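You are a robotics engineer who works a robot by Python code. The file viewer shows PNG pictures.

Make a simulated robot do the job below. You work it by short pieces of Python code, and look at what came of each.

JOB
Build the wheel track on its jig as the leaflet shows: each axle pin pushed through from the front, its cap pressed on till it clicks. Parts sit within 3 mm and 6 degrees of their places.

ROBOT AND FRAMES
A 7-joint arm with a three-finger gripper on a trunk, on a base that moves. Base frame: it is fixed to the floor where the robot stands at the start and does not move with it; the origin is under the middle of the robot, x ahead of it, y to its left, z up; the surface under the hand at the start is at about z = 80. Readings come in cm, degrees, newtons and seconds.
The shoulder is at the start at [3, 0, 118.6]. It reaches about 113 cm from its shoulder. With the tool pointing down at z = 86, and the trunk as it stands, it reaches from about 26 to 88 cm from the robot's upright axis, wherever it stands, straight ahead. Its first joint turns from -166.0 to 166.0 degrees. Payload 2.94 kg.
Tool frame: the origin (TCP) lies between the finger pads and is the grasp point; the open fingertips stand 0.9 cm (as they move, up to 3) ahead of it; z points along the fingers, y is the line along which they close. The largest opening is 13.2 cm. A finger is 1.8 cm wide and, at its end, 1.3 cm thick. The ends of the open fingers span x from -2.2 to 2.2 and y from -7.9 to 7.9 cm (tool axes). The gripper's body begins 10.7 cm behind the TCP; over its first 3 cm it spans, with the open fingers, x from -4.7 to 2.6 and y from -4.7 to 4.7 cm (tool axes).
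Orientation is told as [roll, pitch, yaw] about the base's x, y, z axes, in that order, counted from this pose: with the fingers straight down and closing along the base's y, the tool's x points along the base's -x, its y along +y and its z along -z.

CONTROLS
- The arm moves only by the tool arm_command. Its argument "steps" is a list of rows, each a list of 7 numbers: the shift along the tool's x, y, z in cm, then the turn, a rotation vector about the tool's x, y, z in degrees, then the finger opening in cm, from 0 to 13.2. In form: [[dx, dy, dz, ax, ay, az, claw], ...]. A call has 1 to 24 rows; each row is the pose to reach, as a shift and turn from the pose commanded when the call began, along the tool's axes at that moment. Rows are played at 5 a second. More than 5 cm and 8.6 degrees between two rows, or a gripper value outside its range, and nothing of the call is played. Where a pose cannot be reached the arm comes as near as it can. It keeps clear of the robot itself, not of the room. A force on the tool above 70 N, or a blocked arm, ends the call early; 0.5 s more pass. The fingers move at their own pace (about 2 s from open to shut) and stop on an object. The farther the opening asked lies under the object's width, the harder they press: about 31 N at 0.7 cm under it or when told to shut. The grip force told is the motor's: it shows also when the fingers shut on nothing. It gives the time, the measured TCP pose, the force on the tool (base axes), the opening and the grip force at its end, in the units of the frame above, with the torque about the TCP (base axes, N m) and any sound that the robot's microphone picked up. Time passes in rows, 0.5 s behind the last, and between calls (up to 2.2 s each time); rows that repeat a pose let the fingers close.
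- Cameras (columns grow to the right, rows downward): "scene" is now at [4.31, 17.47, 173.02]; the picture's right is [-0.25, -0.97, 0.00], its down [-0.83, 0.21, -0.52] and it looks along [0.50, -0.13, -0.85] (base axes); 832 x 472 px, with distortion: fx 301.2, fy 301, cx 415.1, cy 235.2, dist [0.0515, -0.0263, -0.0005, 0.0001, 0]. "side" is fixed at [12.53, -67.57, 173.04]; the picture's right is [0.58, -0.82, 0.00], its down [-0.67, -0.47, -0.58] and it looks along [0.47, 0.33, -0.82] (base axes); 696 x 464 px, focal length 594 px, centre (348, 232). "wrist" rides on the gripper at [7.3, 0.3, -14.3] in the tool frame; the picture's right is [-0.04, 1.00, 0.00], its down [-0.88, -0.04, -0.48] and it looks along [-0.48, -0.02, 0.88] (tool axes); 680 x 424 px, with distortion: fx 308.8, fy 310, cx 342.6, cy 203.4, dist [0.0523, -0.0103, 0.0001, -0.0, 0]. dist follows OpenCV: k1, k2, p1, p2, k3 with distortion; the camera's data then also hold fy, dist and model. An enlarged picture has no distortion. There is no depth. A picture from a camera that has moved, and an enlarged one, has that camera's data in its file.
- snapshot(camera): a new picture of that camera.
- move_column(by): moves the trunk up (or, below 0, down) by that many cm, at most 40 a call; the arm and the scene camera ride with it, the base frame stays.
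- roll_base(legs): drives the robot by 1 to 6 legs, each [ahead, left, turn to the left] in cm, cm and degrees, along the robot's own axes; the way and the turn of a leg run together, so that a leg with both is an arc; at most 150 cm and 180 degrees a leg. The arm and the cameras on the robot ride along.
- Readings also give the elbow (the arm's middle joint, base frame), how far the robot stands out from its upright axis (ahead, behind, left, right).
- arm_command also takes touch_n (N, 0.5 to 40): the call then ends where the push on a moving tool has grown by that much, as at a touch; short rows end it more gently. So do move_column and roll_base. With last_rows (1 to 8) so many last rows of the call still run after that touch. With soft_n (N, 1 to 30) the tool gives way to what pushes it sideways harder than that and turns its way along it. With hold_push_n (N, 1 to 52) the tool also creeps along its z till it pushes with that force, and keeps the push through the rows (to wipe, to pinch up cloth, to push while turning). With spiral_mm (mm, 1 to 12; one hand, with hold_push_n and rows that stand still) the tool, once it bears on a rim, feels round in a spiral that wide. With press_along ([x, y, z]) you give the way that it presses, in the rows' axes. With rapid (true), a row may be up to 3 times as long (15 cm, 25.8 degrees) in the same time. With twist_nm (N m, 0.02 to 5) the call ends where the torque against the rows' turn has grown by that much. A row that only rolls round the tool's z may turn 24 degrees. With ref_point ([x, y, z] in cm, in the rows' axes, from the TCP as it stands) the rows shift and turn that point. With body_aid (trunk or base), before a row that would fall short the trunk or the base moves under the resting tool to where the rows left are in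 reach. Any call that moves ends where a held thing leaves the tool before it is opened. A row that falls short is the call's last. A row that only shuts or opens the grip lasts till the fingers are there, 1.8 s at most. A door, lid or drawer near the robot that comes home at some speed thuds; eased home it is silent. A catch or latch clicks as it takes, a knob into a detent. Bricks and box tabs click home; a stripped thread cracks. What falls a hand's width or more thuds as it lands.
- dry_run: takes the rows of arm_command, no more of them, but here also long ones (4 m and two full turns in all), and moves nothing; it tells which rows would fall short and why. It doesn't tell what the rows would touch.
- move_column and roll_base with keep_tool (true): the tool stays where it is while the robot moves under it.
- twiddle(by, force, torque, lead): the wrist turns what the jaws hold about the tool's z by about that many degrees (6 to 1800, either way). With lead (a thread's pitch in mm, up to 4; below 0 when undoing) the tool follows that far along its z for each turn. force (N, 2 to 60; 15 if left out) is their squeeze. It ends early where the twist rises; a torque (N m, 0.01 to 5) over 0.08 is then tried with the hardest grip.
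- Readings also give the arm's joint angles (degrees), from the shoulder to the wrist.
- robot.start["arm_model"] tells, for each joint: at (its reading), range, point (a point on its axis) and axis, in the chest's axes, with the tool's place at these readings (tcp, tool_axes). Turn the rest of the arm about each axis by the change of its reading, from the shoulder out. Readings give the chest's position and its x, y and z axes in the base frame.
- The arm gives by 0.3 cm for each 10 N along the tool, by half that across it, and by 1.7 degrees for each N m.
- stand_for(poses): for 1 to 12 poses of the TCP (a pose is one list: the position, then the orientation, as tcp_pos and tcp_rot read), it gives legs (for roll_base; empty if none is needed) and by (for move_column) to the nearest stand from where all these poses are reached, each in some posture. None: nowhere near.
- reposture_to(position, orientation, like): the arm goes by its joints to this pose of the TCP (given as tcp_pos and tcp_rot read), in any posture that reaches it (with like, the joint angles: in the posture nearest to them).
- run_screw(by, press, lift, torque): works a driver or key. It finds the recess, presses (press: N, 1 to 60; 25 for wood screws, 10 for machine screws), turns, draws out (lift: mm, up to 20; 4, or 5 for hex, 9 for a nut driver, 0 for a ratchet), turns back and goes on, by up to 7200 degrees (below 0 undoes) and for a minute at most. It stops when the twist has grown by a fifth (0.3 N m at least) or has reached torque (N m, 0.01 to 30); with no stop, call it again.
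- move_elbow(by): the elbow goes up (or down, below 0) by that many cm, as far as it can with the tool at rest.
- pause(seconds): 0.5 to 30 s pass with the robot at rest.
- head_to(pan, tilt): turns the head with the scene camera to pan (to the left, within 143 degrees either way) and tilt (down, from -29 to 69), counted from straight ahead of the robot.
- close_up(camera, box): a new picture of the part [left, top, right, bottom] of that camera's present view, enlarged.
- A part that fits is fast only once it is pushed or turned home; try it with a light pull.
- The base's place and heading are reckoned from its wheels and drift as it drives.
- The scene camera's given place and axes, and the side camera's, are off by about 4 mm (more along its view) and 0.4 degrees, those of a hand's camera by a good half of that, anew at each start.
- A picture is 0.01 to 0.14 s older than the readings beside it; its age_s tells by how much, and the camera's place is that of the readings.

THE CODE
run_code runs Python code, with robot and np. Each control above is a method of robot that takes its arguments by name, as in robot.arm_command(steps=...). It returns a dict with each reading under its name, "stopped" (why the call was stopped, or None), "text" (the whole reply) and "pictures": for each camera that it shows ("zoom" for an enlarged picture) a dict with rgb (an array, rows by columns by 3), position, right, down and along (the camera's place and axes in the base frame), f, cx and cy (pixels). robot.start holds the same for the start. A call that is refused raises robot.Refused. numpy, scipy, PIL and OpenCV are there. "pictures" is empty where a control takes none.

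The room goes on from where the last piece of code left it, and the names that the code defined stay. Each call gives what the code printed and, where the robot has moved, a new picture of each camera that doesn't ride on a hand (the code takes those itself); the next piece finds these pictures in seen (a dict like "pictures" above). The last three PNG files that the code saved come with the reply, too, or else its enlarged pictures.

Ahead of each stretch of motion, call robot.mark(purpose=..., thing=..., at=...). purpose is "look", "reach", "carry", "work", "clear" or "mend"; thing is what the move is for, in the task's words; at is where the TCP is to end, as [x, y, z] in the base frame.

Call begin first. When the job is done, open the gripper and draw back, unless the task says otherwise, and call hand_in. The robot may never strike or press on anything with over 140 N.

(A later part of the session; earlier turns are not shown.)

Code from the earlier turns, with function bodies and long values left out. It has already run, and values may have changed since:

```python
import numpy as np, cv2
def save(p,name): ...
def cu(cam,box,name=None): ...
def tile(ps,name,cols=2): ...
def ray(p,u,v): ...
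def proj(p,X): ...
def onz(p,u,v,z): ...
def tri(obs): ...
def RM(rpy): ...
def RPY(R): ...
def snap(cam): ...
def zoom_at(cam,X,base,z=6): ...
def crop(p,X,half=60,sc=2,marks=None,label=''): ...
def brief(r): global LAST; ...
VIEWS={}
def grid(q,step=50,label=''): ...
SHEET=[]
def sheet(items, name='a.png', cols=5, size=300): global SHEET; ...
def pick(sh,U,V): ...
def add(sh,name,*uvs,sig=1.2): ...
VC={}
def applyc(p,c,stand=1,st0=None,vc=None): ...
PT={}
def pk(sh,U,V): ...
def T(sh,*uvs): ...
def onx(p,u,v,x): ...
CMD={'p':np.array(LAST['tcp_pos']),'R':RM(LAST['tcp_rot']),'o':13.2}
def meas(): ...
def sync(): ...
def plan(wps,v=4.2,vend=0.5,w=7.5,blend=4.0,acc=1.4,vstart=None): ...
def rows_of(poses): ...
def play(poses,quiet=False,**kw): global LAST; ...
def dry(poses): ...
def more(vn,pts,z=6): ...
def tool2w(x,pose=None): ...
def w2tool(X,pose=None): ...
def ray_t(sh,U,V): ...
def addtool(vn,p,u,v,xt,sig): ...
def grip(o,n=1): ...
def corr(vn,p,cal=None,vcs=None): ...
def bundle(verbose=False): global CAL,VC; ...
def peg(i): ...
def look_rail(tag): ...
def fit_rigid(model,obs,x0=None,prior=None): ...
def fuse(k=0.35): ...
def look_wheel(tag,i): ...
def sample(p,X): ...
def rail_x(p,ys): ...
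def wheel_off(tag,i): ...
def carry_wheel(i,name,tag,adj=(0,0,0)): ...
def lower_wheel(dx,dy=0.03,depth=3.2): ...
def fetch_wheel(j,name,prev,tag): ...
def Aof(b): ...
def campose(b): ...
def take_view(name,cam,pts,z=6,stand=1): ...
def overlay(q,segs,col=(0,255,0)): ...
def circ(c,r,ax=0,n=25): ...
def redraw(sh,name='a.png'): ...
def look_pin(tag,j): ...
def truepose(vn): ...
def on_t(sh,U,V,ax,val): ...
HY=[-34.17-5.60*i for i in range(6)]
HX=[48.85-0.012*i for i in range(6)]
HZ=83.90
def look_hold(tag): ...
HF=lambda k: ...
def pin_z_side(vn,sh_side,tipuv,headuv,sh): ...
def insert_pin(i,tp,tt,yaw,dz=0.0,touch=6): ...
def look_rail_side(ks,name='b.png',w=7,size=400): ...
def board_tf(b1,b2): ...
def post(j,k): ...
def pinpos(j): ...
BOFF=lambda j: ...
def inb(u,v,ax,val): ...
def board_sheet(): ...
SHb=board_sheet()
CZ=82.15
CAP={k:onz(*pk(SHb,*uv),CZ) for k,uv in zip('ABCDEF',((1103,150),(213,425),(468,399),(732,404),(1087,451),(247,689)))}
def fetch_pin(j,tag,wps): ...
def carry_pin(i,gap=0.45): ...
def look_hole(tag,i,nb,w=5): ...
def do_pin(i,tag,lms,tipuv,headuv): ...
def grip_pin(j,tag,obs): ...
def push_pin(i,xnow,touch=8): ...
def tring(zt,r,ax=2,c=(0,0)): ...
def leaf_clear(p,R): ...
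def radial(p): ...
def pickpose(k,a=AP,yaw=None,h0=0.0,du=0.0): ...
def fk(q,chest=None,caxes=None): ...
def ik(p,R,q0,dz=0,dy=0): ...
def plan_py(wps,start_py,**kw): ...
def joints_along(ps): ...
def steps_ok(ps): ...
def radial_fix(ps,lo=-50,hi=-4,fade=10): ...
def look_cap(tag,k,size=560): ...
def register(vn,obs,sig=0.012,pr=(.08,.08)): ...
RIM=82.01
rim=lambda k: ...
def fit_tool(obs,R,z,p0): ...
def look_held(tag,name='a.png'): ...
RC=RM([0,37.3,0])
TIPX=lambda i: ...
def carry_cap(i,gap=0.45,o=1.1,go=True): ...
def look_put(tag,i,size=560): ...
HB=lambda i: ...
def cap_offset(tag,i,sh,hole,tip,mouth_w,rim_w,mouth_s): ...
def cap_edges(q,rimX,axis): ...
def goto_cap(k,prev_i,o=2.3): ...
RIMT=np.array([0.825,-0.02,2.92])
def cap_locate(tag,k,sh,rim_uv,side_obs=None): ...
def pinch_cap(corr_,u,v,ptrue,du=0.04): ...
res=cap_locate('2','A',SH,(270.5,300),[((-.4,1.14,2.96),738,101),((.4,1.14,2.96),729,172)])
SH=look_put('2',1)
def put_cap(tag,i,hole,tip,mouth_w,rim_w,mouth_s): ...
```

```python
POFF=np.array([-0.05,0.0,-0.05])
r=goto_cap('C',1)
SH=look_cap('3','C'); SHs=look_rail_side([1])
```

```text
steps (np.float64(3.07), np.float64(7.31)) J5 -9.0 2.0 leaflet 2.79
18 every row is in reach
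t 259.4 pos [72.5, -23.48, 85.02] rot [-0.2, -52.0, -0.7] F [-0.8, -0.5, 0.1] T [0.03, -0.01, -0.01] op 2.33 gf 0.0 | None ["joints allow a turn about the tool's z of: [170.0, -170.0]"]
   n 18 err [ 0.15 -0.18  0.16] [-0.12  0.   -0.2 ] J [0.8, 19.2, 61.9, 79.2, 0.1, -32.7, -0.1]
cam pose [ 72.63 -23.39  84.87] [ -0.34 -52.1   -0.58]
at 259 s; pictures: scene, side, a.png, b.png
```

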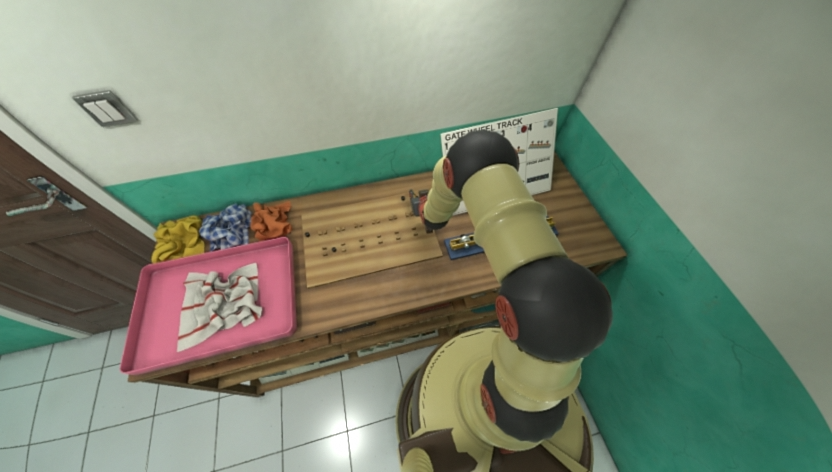

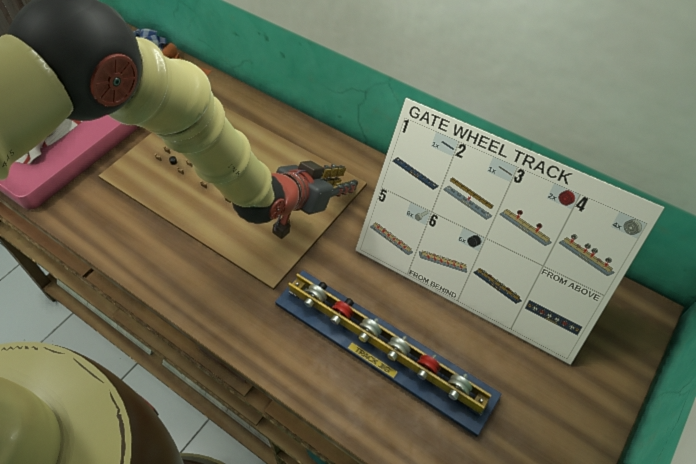

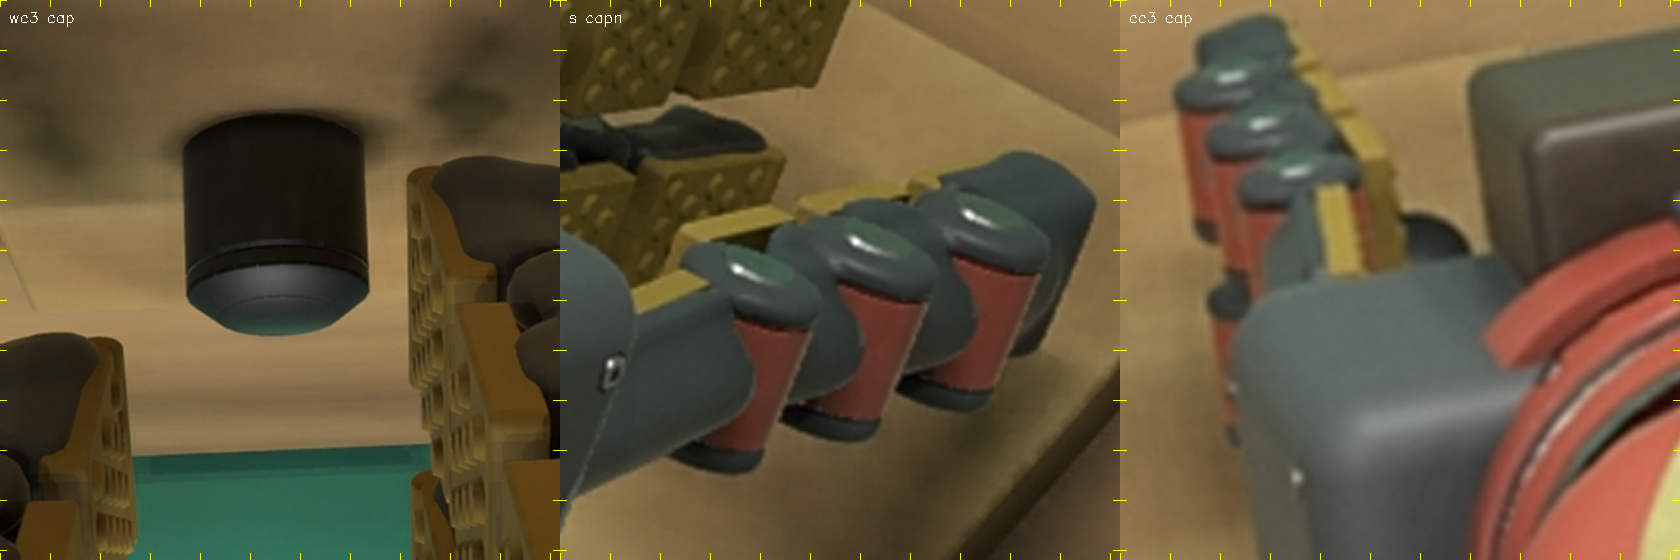

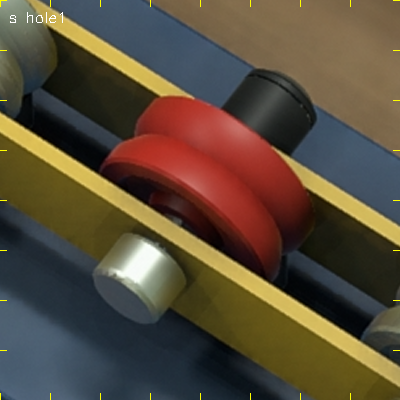

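```python
def full_cap(tag,k,i,rim_uv,side):
    res=cap_locate(tag,k,SH,rim_uv,side)
    assert np.abs(res[0][:2]).max()<0.45
    pinch_cap(*res)
    look_held(tag,'b.png')
    CMD['R']=RM([0,-52,radial(CAP[k])+0.1])
    r=carry_cap(i); assert 1.4<r['opening']<1.56
    return look_put(tag,i)
COFF=np.array([-0.35,0.12,-0.15])
SH=full_cap('3','C',2,(278.5,293),[((-.4,1.14,2.96),816,88),((.4,1.14,2.96),787,154)])
```

```text
depth by size 1.77 by readings 1.55 width 1.472
by side 1.7 [0.01 0.01]
rel [ 1.74  0.05 -2.84] move u,v,z -0.06 0.1 -0.4
t 261.6 pos [72.53, -23.5, 84.32] rot [-0.2, -52.0, -0.7] F [1.0, -0.3, 0.7] T [0.01, 0.0, -0.01] op 2.33 gf 0.1 | stopped in row 8: the force on the tool changed by as much as was asked; the commanded pose now lies on the row's line, as far along as the tool got ["joints allow a turn about the tool's z of: [170.0, -170.0]", "stopped in row 8: the force on the tool changed by as much as was asked; the commanded pose now lies on the row's line, as far along as the tool got"]
   n 8 err [ 0.2  -0.3   0.17] [-0.12  0.   -0.2 ] J [0.8, 19.9, 62.0, 78.8, 0.2, -33.0, -0.2]
t 263.1 pos [72.49, -23.5, 84.32] rot [-0.3, -52.0, -0.6] F [-0.2, -0.5, 1.5] T [0.04, -0.06, -0.02] op 1.48 gf 12.5 | None ['mean force: [0.1, -0.1, 0.53]', "joints allow a turn about the tool's z of: [170.0, -170.0]"]
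   n 1 err [ 0.13 -0.24 -0.09] [-0.18  0.   -0.18] J [0.7, 19.9, 62.1, 78.8, 0.4, -33.0, -0.4]
steps (np.float64(4.01), np.float64(6.95)) J5 -11.0 2.0 leaflet 1.77
20 every row is in reach
t 268.2 pos [56.42, -45.25, 85.63] rot [0.2, 37.2, -0.2] F [-0.5, 0.0, -0.7] T [0.01, 0.0, 0.01] op 1.48 gf 11.4 | None ["joints allow a turn about the tool's z of: [180.0, -160.0]"]
   n 20 err [0.22 0.   0.04] [ 0.16 -0.1  -0.32] J [18.4, 51.2, 26.5, 56.9, -10.7, 81.1, -12.9]
cam pose [ 56.52 -45.31  85.62] [ 0.02 37.22 -0.28]
at 268 s; pictures: scene, side, b.png, a.png
```

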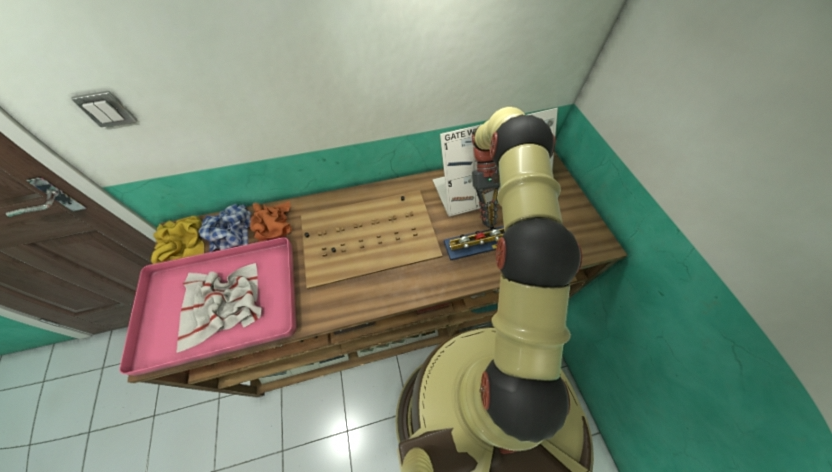

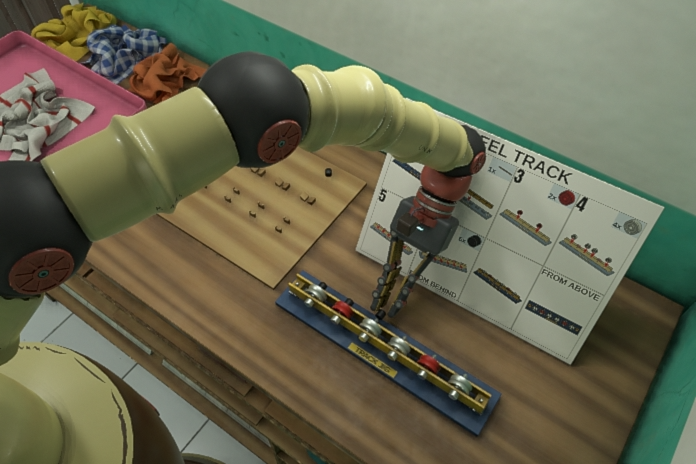

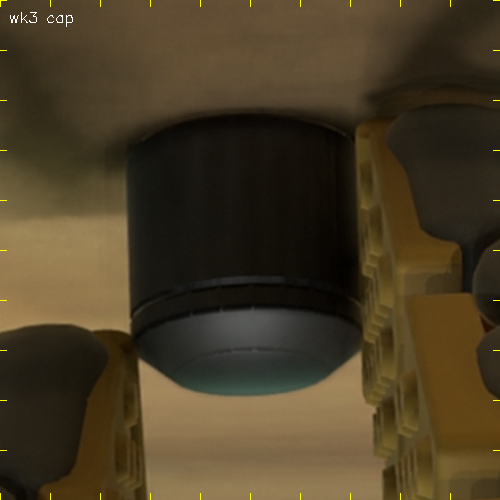

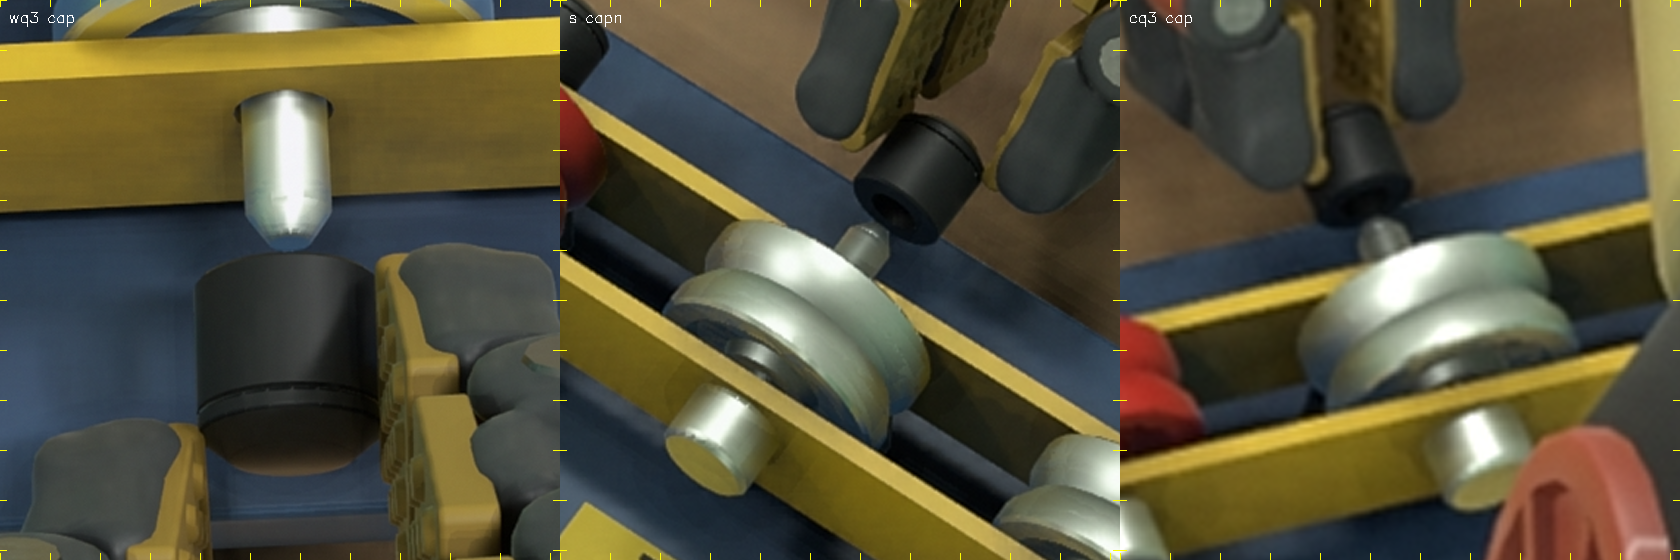

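```python
SHr=put_cap('3',2,(284,111),(290,242),(286,289),(290,425),(892,210))
```

```text
reg [-0.12 -0.09  0.06 -0.    0.    0.  ] res [0.]
true [ 56.4  -45.41  85.68] [ 0.02 37.22 -0.27] true-cmd [ 0.2  -0.16  0.09]
tip [ 52.41 -45.37  83.84] mouth [ 52.79 -45.38  83.83] [0.04, 0.04] in tool [1.76 0.   3.65] by model [ 52.7  -45.39  83.83] rim [ 53.94 -45.43  83.83] yaw -2.5
shift [0.   0.01 0.08] gap 0.35 travel 1.35
t 270.3 pos [54.94, -45.38, 85.66] rot [0.2, 37.2, -0.2] F [-0.7, 0.4, -0.9] T [-0.01, -0.02, 0.02] op 1.48 gf 11.2 | None ["joints allow a turn about the tool's z of: [180.0, -160.0]"]
   n 8 err [ 0.09 -0.14 -0.01] [ 0.16 -0.1  -0.32] J [18.7, 49.1, 27.8, 59.3, -11.0, 79.4, -12.9]
at 270 s; pictures: scene, side, a.png
```

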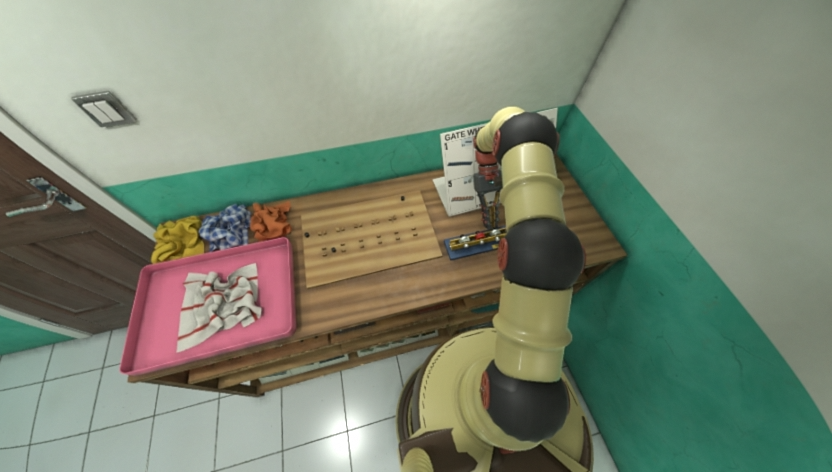

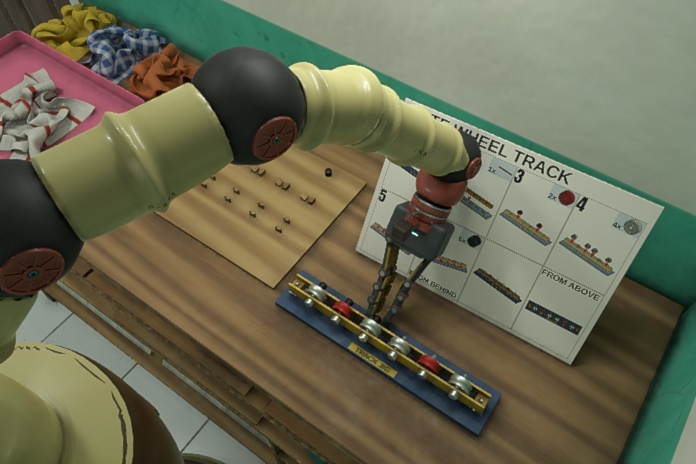

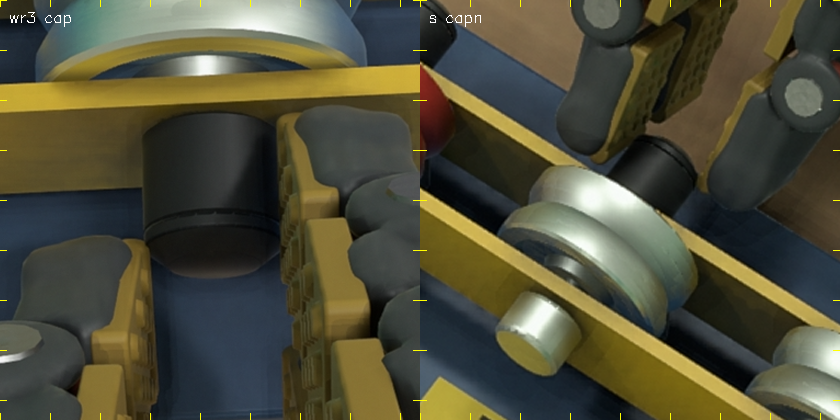

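```python
SHref=SHb; CAP0={k:v.copy() for k,v in CAP.items()}
def refresh_cap(k):
    q0=SHref[3+'ABCDEF'.index(k)]; more('s',{'tmp':PT['cap%s_top'%k]}); global SHEET
    q1=sheet([('s','tmp',PT['cap%s_top'%k],5)],'tmp.jpg',cols=1,size=300)[0]
    u,v=proj(corr('s',q0),CAP0[k])[0].round().astype(int); t=q0['rgb'][max(v-40,0):v+85,u-50:min(u+55,300)]
    pad=cv2.copyMakeBorder(q1['rgb'],40,40,40,40,cv2.BORDER_REPLICATE)
    m=cv2.matchTemplate(pad,t,cv2.TM_CCOEFF_NORMED); _,sc,_,(x,y)=cv2.minMaxLoc(m); du,dv=x-40-(u-50),y-40-max(v-40,0)
    uu,vv=proj(corr('s',q0),CAP0[k])[0]; X=onz(corr('s',q1),uu+du,vv+dv,CZ); print(k,'match',round(sc,2),'moved',X-CAP0[k])
    if sc>0.9: CAP[k]=X
refresh_cap('D')
r=goto_cap('D',2)
refresh_cap('E'); refresh_cap('F')
SH=look_cap('4','D')
```

```text
D match 0.99 moved [ 0.02 -0.11  0.  ]
steps (np.float64(4.25), np.float64(7.2)) J5 -11.0 2.0 leaflet 2.97
19 every row is in reach
t 275.9 pos [73.86, -18.8, 84.84] rot [0.2, -52.1, 2.8] F [-0.5, 0.1, 0.3] T [0.0, -0.02, 0.03] op 2.28 gf 0.0 | None ["joints allow a turn about the tool's z of: [170.0, -170.0]"]
   n 19 err [ 0.28 -0.3  -0.02] [ 0.13 -0.09 -0.3 ] J [-3.0, 22.3, 58.1, 79.7, 0.0, -32.5, 0.2]
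E match 0.98 moved [ 0.   -0.11  0.  ]
F match 0.61 moved [-0.59  4.38  0.  ]
cam pose [ 73.81 -18.6   84.89] [  0.07 -52.02   2.84]
at 276 s; pictures: scene, side, a.png
```

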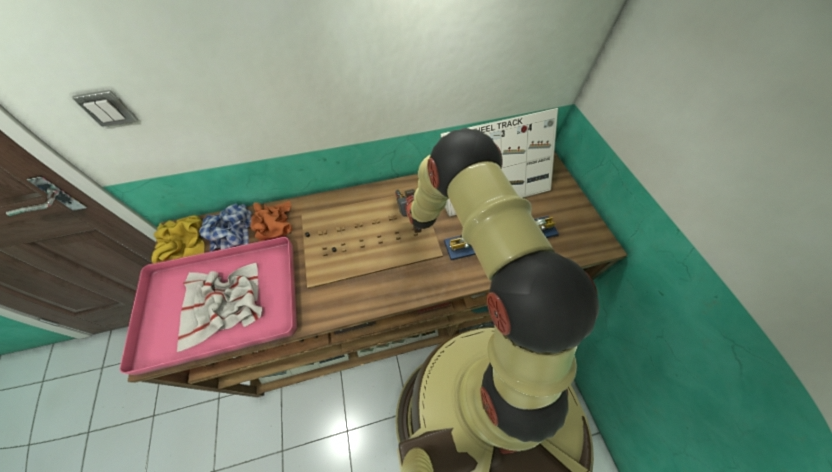

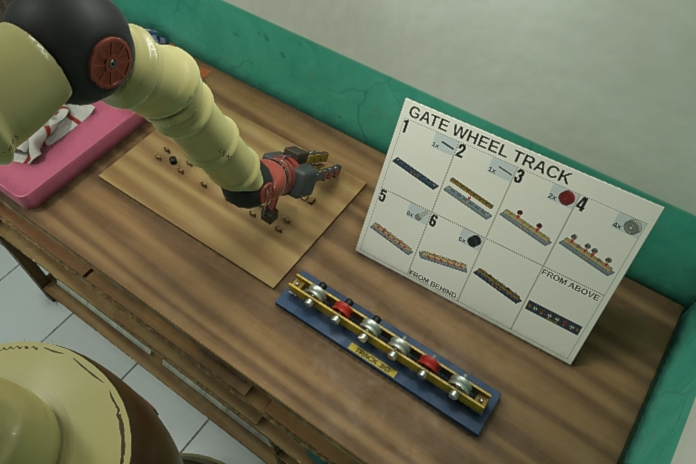

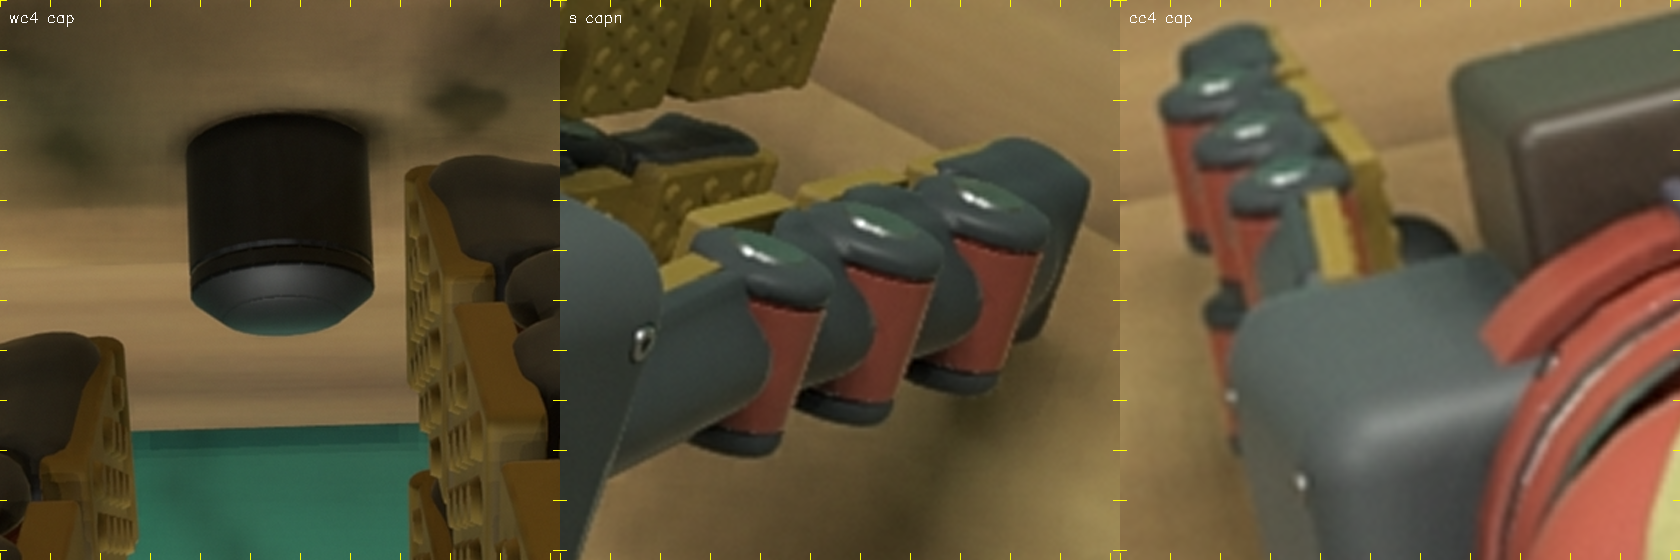

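```python
RC=RM([0,37.3,1.5]); COFF=np.array([-0.28,0.12,-0.1])
SH=full_cap('4','D',3,(282.5,293.5),[((-.4,1.14,2.96),806,88),((.4,1.14,2.96),779,158)])
```

```text
depth by size 1.75 by readings 1.53 width 1.479
by side 1.71 [0.02 0.02]
rel [ 1.72  0.22 -2.83] move u,v,z -0.07 0.15 -0.39
t 278.0 pos [73.7, -18.61, 84.48] rot [0.3, -52.1, 2.8] F [0.2, -0.4, 0.3] T [0.0, -0.02, -0.01] op 2.28 gf 0.0 | stopped in row 8: the force on the tool changed by as much as was asked; the commanded pose now lies on the row's line, as far along as the tool got ["joints allow a turn about the tool's z of: [170.0, -170.0]", "stopped in row 8: the force on the tool changed by as much as was asked; the commanded pose now lies on the row's line, as far along as the tool got"]
   n 8 err [ 0.15 -0.26  0.32] [ 0.19 -0.09 -0.22] J [-3.2, 22.9, 58.2, 79.4, 0.3, -32.9, 0.1]
t 279.1 pos [73.75, -18.6, 84.49] rot [0.0, -52.1, 2.9] F [0.3, 0.9, 2.5] T [0.0, -0.02, 0.02] op 1.48 gf 11.6 | None ['mean force: [-0.12, 0.15, 0.49]', "joints allow a turn about the tool's z of: [170.0, -170.0]"]
   n 1 err [ 0.15 -0.13  0.07] [ 0.01 -0.1  -0.36] J [-3.3, 23.0, 58.1, 79.3, 0.5, -32.7, -0.1]
steps (np.float64(4.2), np.float64(6.87)) J5 -14.0 1.0 leaflet 1.95
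21 every row is in reach
t 284.3 pos [56.22, -50.57, 85.51] rot [0.1, 37.4, 1.1] F [0.1, -0.4, -0.2] T [-0.01, -0.01, 0.0] op 1.45 gf 11.2 | None ["joints allow a turn about the tool's z of: [190.0, -150.0]"]
   n 21 err [-0.04  0.18 -0.13] [ 0.08  0.1  -0.46] J [21.9, 54.4, 23.7, 54.7, -13.7, 82.2, -16.7]
cam pose [ 56.4  -50.47  85.51] [-0.07 37.28  1.1 ]
at 284 s; pictures: scene, side, b.png, a.png
```

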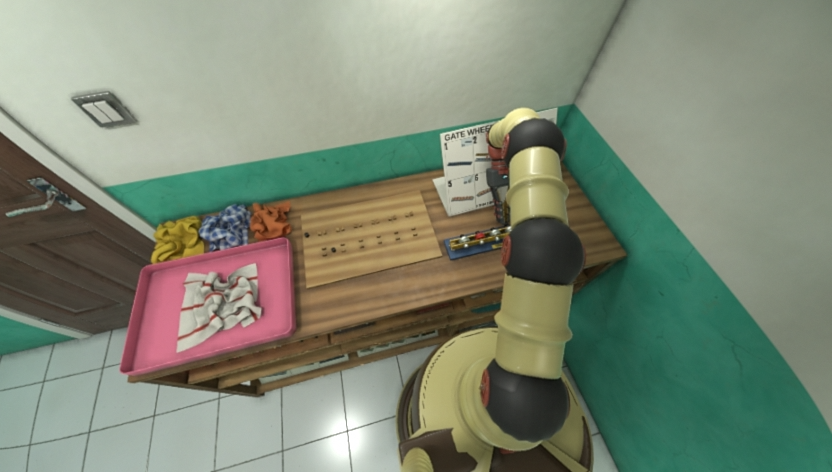

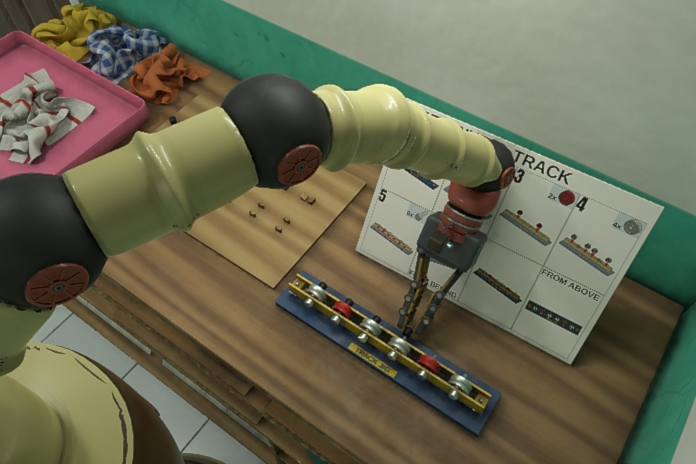

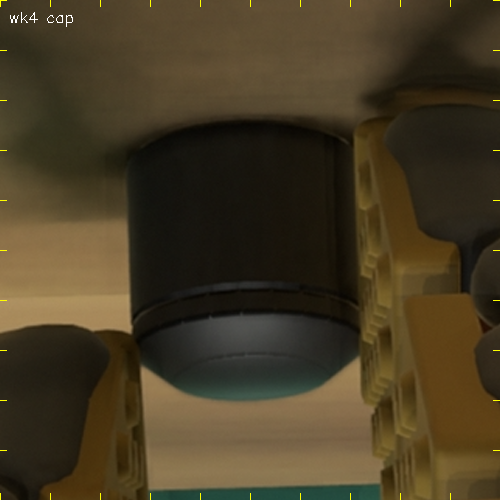

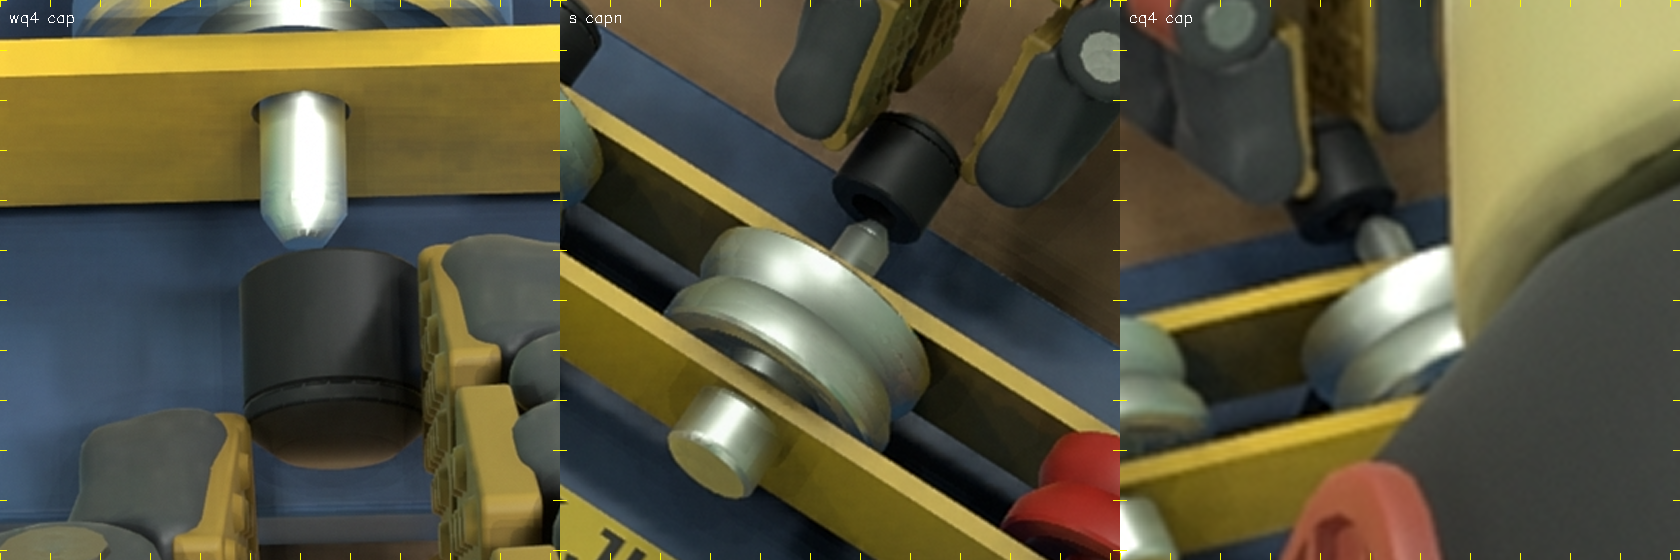

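```python
SHr=put_cap('4',3,(301,110),(304,241),(330,286),(335,420),(876,211))
```

```text
reg [-0.11 -0.19  0.06 -0.    0.    0.  ] res [0.]
true [ 56.29 -50.65  85.57] [-0.08 37.28  1.1 ] true-cmd [ 0.03  0.1  -0.08]
tip [ 52.4  -50.96  83.84] mouth [ 52.71 -50.77  83.64] [0.0, 0.0] in tool [ 1.68 -0.04  3.7 ] by model [ 52.59 -50.73  83.72] rim [ 53.85 -50.74  83.64] yaw 1.3
shift [ 0.   -0.2   0.27] gap 0.28 travel 1.28
t 286.2 pos [54.87, -50.88, 85.7] rot [0.1, 37.4, 1.1] F [-1.2, 0.8, 0.0] T [0.0, -0.04, 0.01] op 1.45 gf 11.9 | None ["joints allow a turn about the tool's z of: [190.0, -150.0]"]
   n 8 err [-0.11  0.07 -0.21] [ 0.08  0.1  -0.46] J [22.5, 52.3, 24.9, 56.9, -14.1, 80.7, -16.8]
at 286 s; pictures: scene, side, a.png
```

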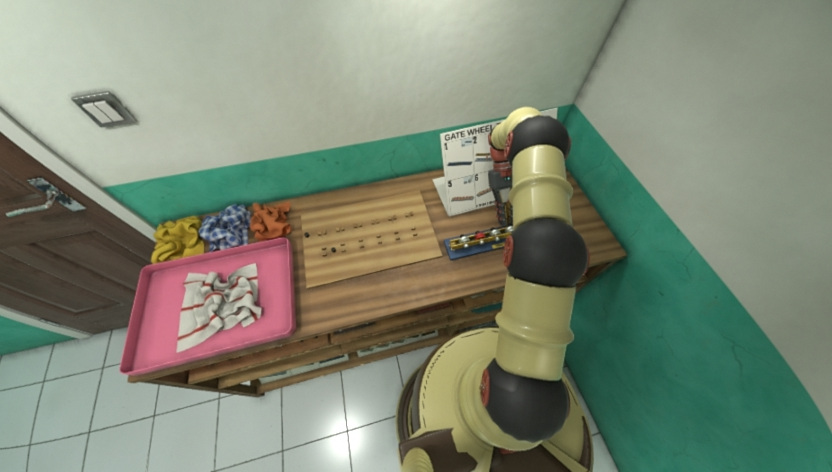

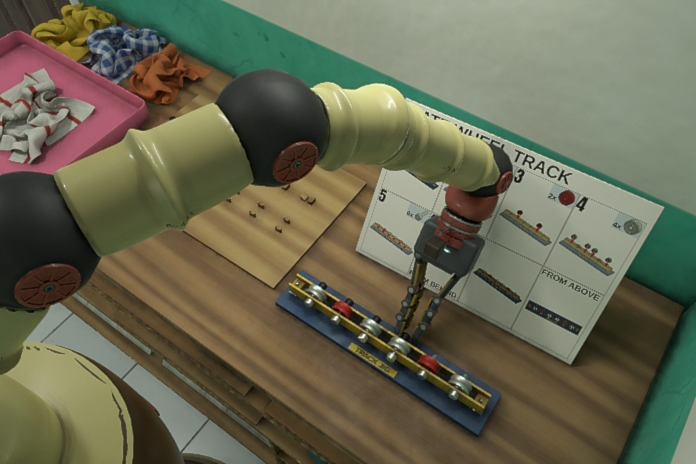

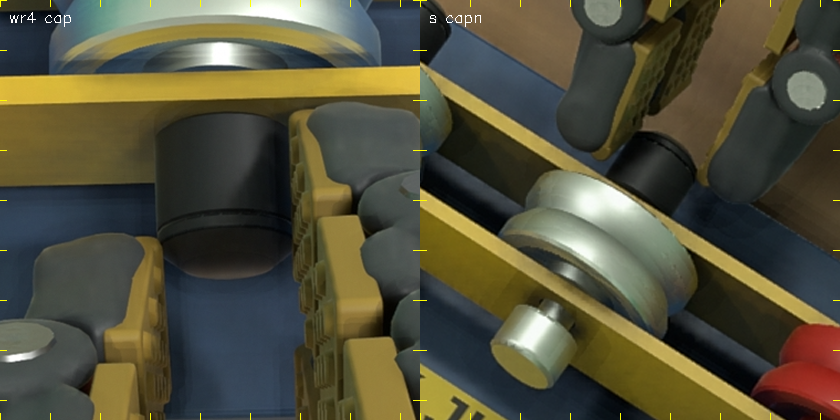

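```python
def inspect_cap(tag,i):
    V=take_view('ws'+tag,'wrist',{'cap':HB(i)+[0.6,0,0],'head':HF(i)+[-0.5,0,0]},z=6); more('s',{'capn':HB(i)+[0.6,0,0],'headn':HF(i)+[-0.5,0,0]})
    more('ws'+tag,{'nb':HB(min(i+1,5))},z=6)
    sh=sheet([('ws'+tag,'cap',HB(i)+[0.6,0,0],3.6),('ws'+tag,'head',HF(i)+[-0.5,0,0],3.6),('ws'+tag,'nb',HB(min(i+1,5)),3.6),('s','capn',HB(i)+[0.6,0,0],4),('s','headn',HF(i)+[-0.5,0,0],4)],'a.png',cols=3,size=480)
    overlay(sh[3],[circ(HB(i)+[0.12,0,-.02],.735),circ(HB(i)+[0.12+1.25,0,-.02],.745)]); overlay(sh[4],[circ(HF(i)+[-.94,0,-.07],.66),circ(HF(i),.4)]); redraw(sh)
    return sh
SHi=inspect_cap('4',3)
```

```text
at 286 s; pictures: a.png
```

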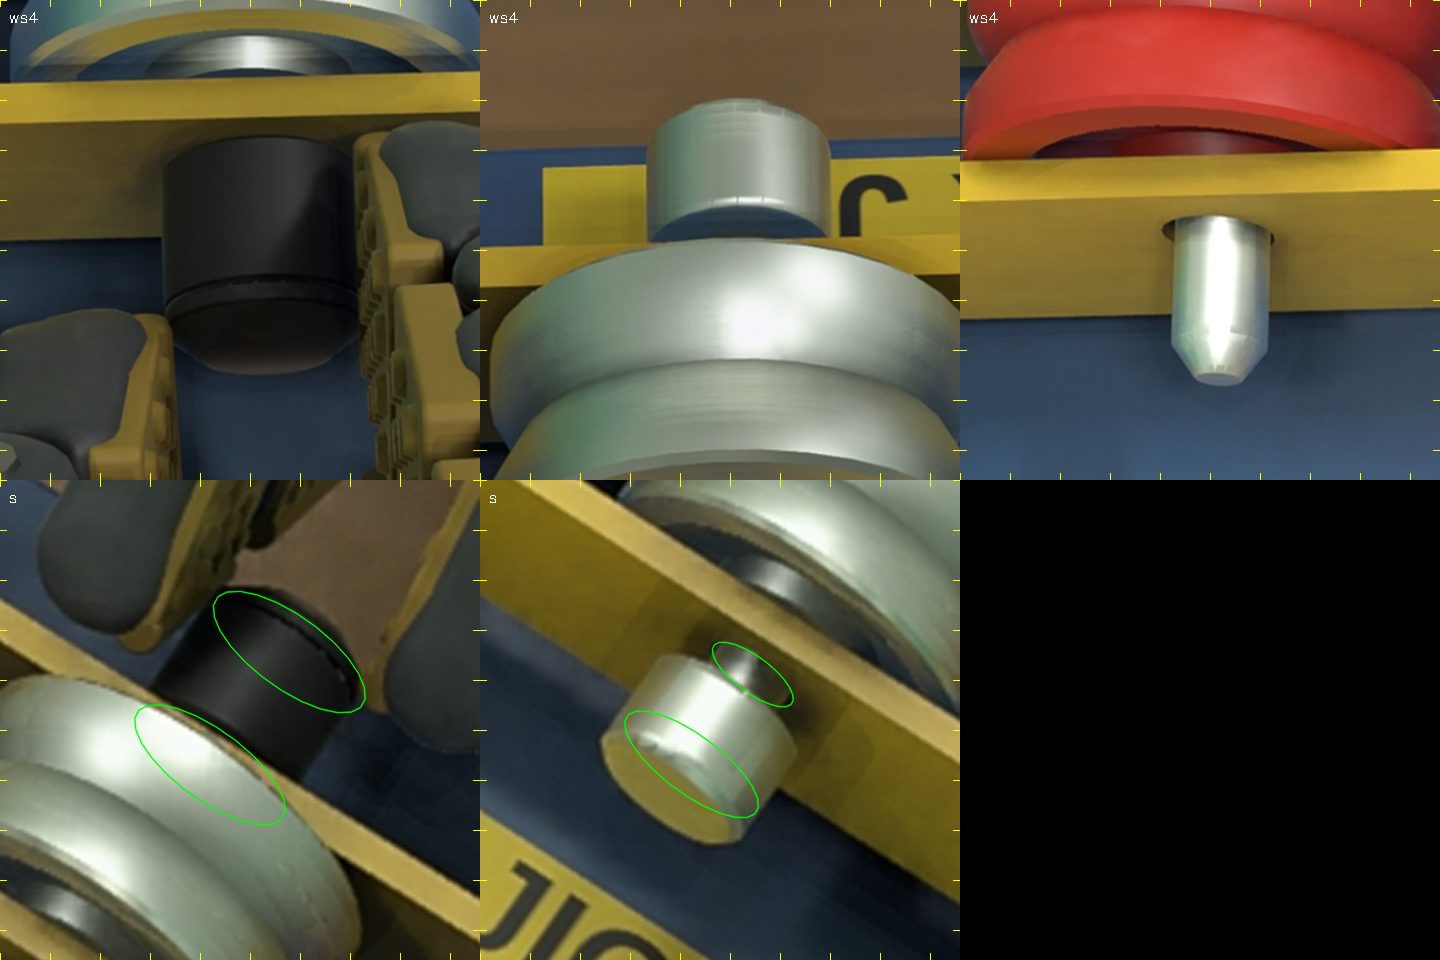

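```python
robot.mark(purpose='clear',thing='cap',at=list(CMD['p']+[0.6,0,5]))
r=grip(2.3,1)
SHi=inspect_cap('4b',3); tile([grid(SHi[0]),grid(SHi[3])],'a.png',2)
```

```text
t 287.2 pos [54.86, -50.91, 85.72] rot [0.0, 37.4, 1.0] F [-0.3, 0.6, -1.5] T [0.05, 0.0, 0.0] op 2.27 gf 0.1 | None ['mean force: [0.2, -0.06, 0.13]', "joints allow a turn about the tool's z of: [190.0, -150.0]"]
   n 1 err [-0.12  0.04 -0.19] [-0.   0.1 -0.5] J [22.5, 52.4, 24.8, 56.9, -14.1, 80.9, -16.9]
at 287 s; pictures: scene, side, a.png
```

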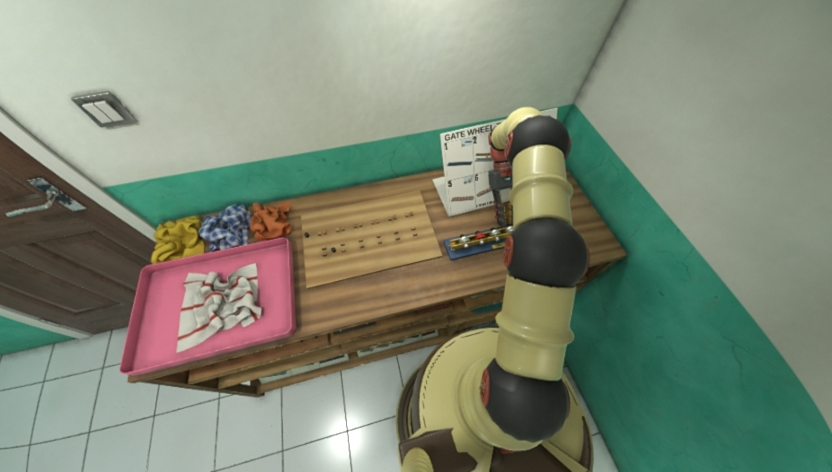

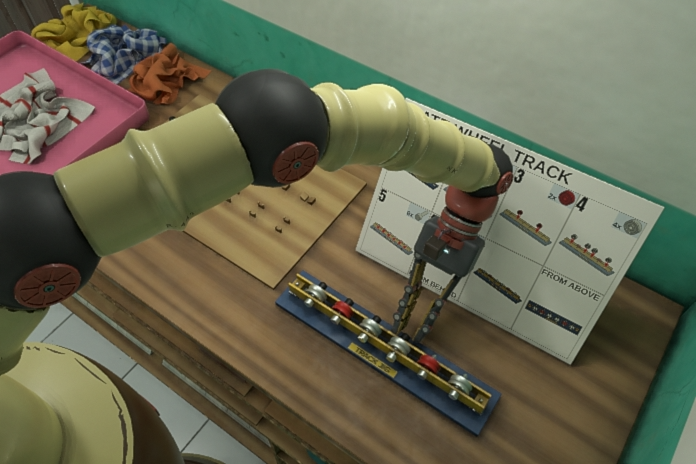

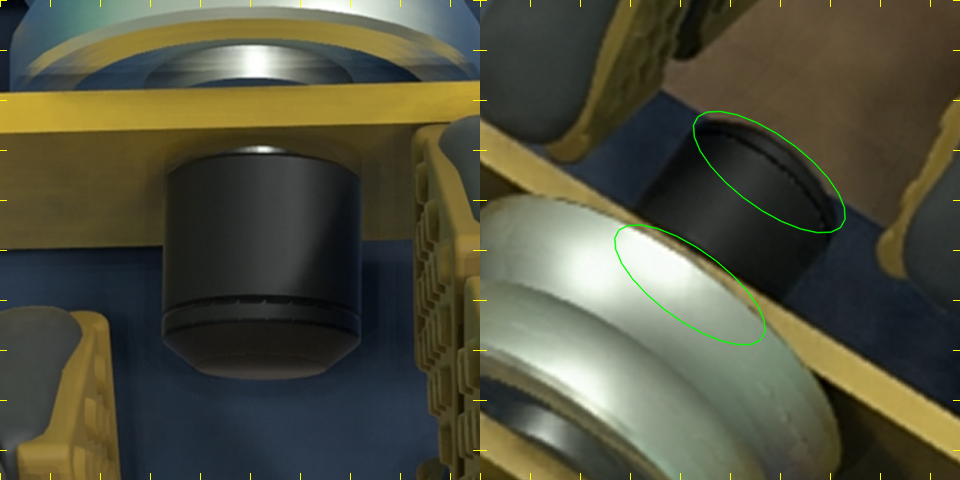

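```python
def goto_cap(k,prev_i,o=2.3):
    p0=CMD['p'].copy(); Rc=CMD['R'].copy()
    if CMD['o']<2:
        robot.mark(purpose='clear',thing='cap',at=list(p0+[0.6,0,5])); play([(p0,Rc,o)],quiet=True)
    p,R=pickpose(k,h0=0.65,du=0.03); p=p+POFF
    m2=np.array([0.45*p[0]+0.55*54.0,0.45*p[1]+0.55*(-27),94.0]); m1=p.copy(); m1[2]=90.5; m1=m1+(m2-m1)*[.15,.15,0]
    wps=[(p0+[0.7,0,1.2],Rc,o),(p0+[1.0,0.3,6],RM([0,35,0]),o),(np.array([54.5,max(HY[prev_i]+11,-44),94.0]),RM([0,26,0]),o)]
    wps+=[(m2,RM([0,-2,radial(m2)]),o),(m1,RM([0,-46,radial(m1)]),o),(p+[0,0,2.2],R,o),(p,R,o)]
    ps=radial_fix(plan(wps,v=4.8,w=7.6,vend=0.4,acc=1.4,vstart=0.8,blend=3),hi=-10)
    J=joints_along(ps); print('steps',steps_ok(ps),'J5',J[:,4].min().round(),J[:,4].max().round(),'leaflet',min(leaf_clear(a,b) for a,b,_ in ps if a[1]<-24)); dry(ps)
    robot.mark(purpose='reach',thing='cap',at=list(p-[0,0,0.5]))
    return play(ps)
POFF=np.array([-0.1,0.1,0.0])
r=goto_cap('E',3)
refresh_cap('F')
SH=look_cap('5','E'); SHs=look_rail_side([2,3])
```

```text
steps (np.float64(4.62), np.float64(7.38)) J5 -14.0 4.0 leaflet 3.2
22 every row is in reach
t 292.5 pos [58.31, 9.04, 84.85] rot [-0.1, -52.1, 29.5] F [0.1, 0.7, 0.0] T [0.03, -0.02, 0.0] op 2.27 gf 0.2 | None ["joints allow a turn about the tool's z of: [170.0, -170.0]"]
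   n 22 err [ 0.39  0.06 -0.06] [-0.   -0.12 -0.49] J [-29.9, 14.5, 63.9, 88.1, 0.7, -39.0, -0.2]
F match 0.99 moved [-0.   -0.12  0.  ]
cam pose [58.29  9.03 84.95] [ -0.09 -52.07  29.55]
at 293 s; pictures: scene, side, a.png, b.png
```

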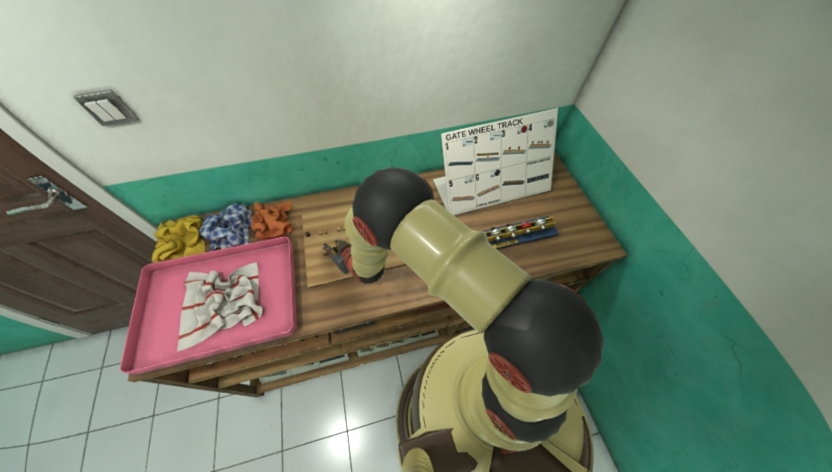

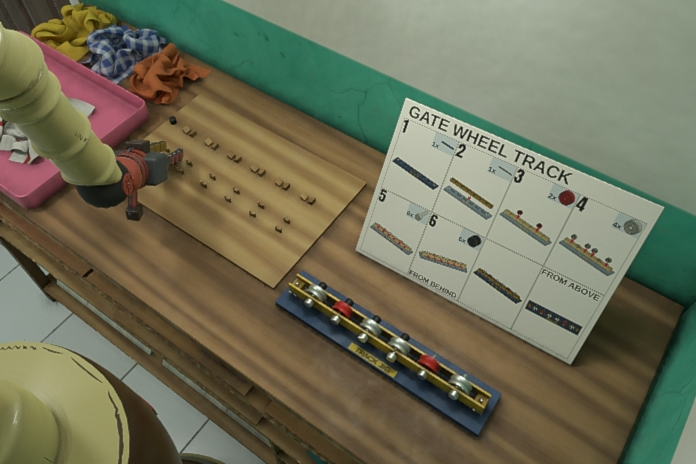

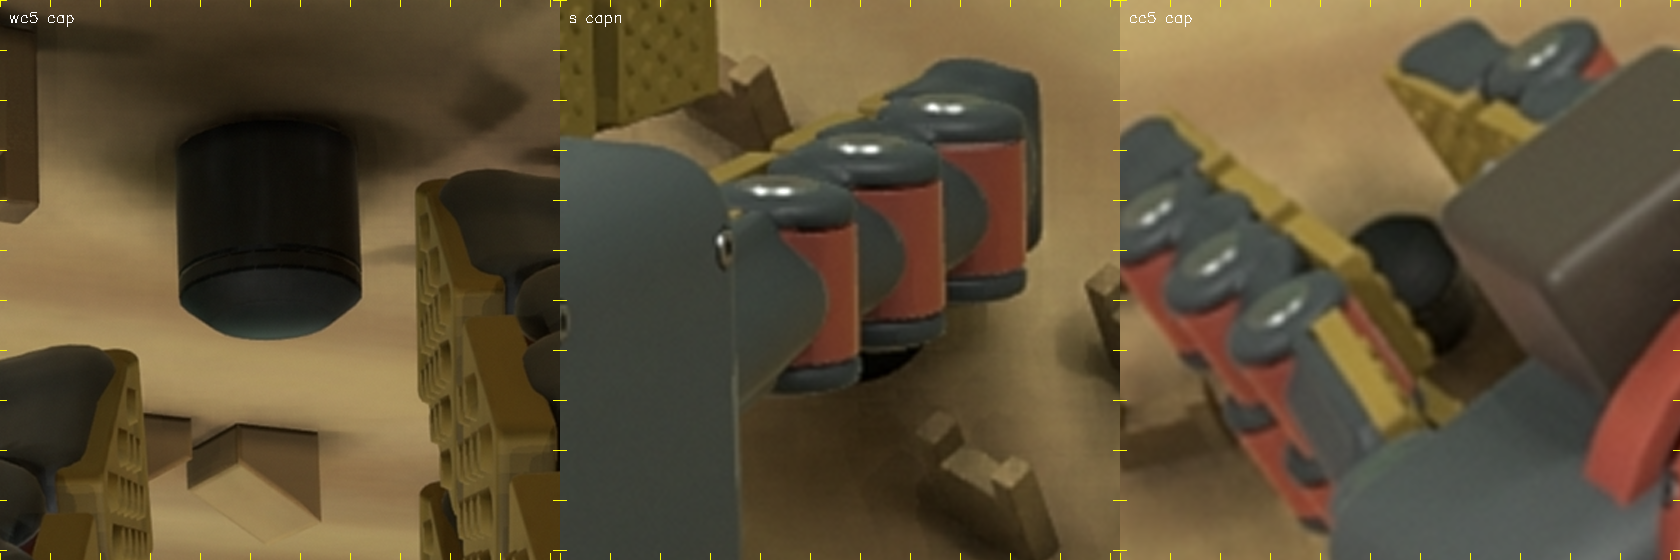

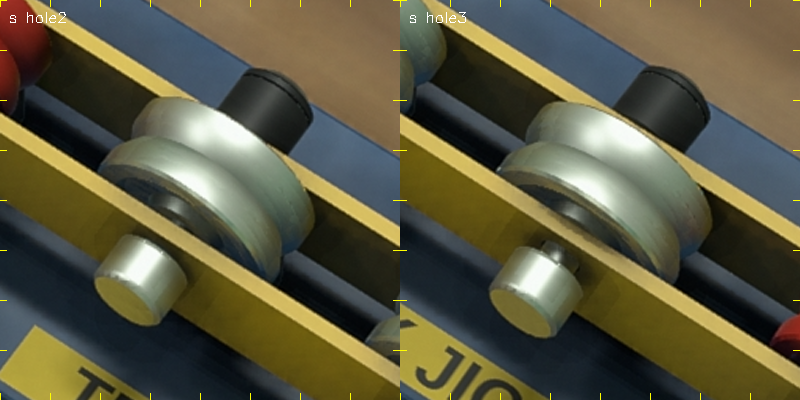

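```python
COFF=np.array([-0.05,0.0,0.0]); RC=RM([0,37.3,1.0])
SH=full_cap('5','E',4,(270.5,296.5),[((-.4,1.14,2.96),718,93)])
```

```text
depth by size 1.67 by readings 1.4 width 1.475
by side 1.57 [0.]
rel [ 1.44  0.74 -2.89] move u,v,z -0.18 -0.05 -0.44
t 294.9 pos [58.18, 8.88, 84.52] rot [-0.1, -52.1, 29.5] F [0.5, 0.2, 0.6] T [0.04, -0.02, 0.0] op 2.27 gf 0.1 | stopped in row 9: the force on the tool changed by as much as was asked; the commanded pose now lies on the row's line, as far along as the tool got ["joints allow a turn about the tool's z of: [170.0, -170.0]", "stopped in row 9: the force on the tool changed by as much as was asked; the commanded pose now lies on the row's line, as far along as the tool got"]
   n 9 err [0.35 0.01 0.36] [-0.   -0.12 -0.49] J [-29.9, 15.0, 64.3, 87.8, 0.7, -39.6, -0.2]
t 295.9 pos [58.2, 8.89, 84.51] rot [-0.1, -52.0, 29.5] F [-1.0, 0.1, -0.2] T [0.01, 0.02, 0.0] op 1.46 gf 12.0 | None ['mean force: [-0.01, -0.19, 0.34]', "joints allow a turn about the tool's z of: [170.0, -170.0]"]
   n 1 err [0.23 0.   0.09] [-0.05 -0.03 -0.49] J [-29.9, 15.1, 64.2, 87.8, 0.7, -39.3, -0.3]
steps (np.float64(4.26), np.float64(7.05)) J5 -16.0 1.0 leaflet 2.05
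25 every row is in reach
t 302.2 pos [56.42, -56.46, 85.77] rot [0.3, 37.1, 0.9] F [0.4, 0.2, -0.2] T [-0.02, 0.01, 0.02] op 1.46 gf 12.2 | None ["joints allow a turn about the tool's z of: [190.0, -150.0]"]
   n 25 err [-0.06  0.05  0.03] [ 0.24 -0.2  -0.28] J [26.0, 59.0, 19.9, 50.1, -15.5, 84.8, -20.5]
cam pose [ 56.53 -56.42  85.7 ] [ 0.39 37.07  0.92]
at 302 s; pictures: scene, side, b.png, a.png
```

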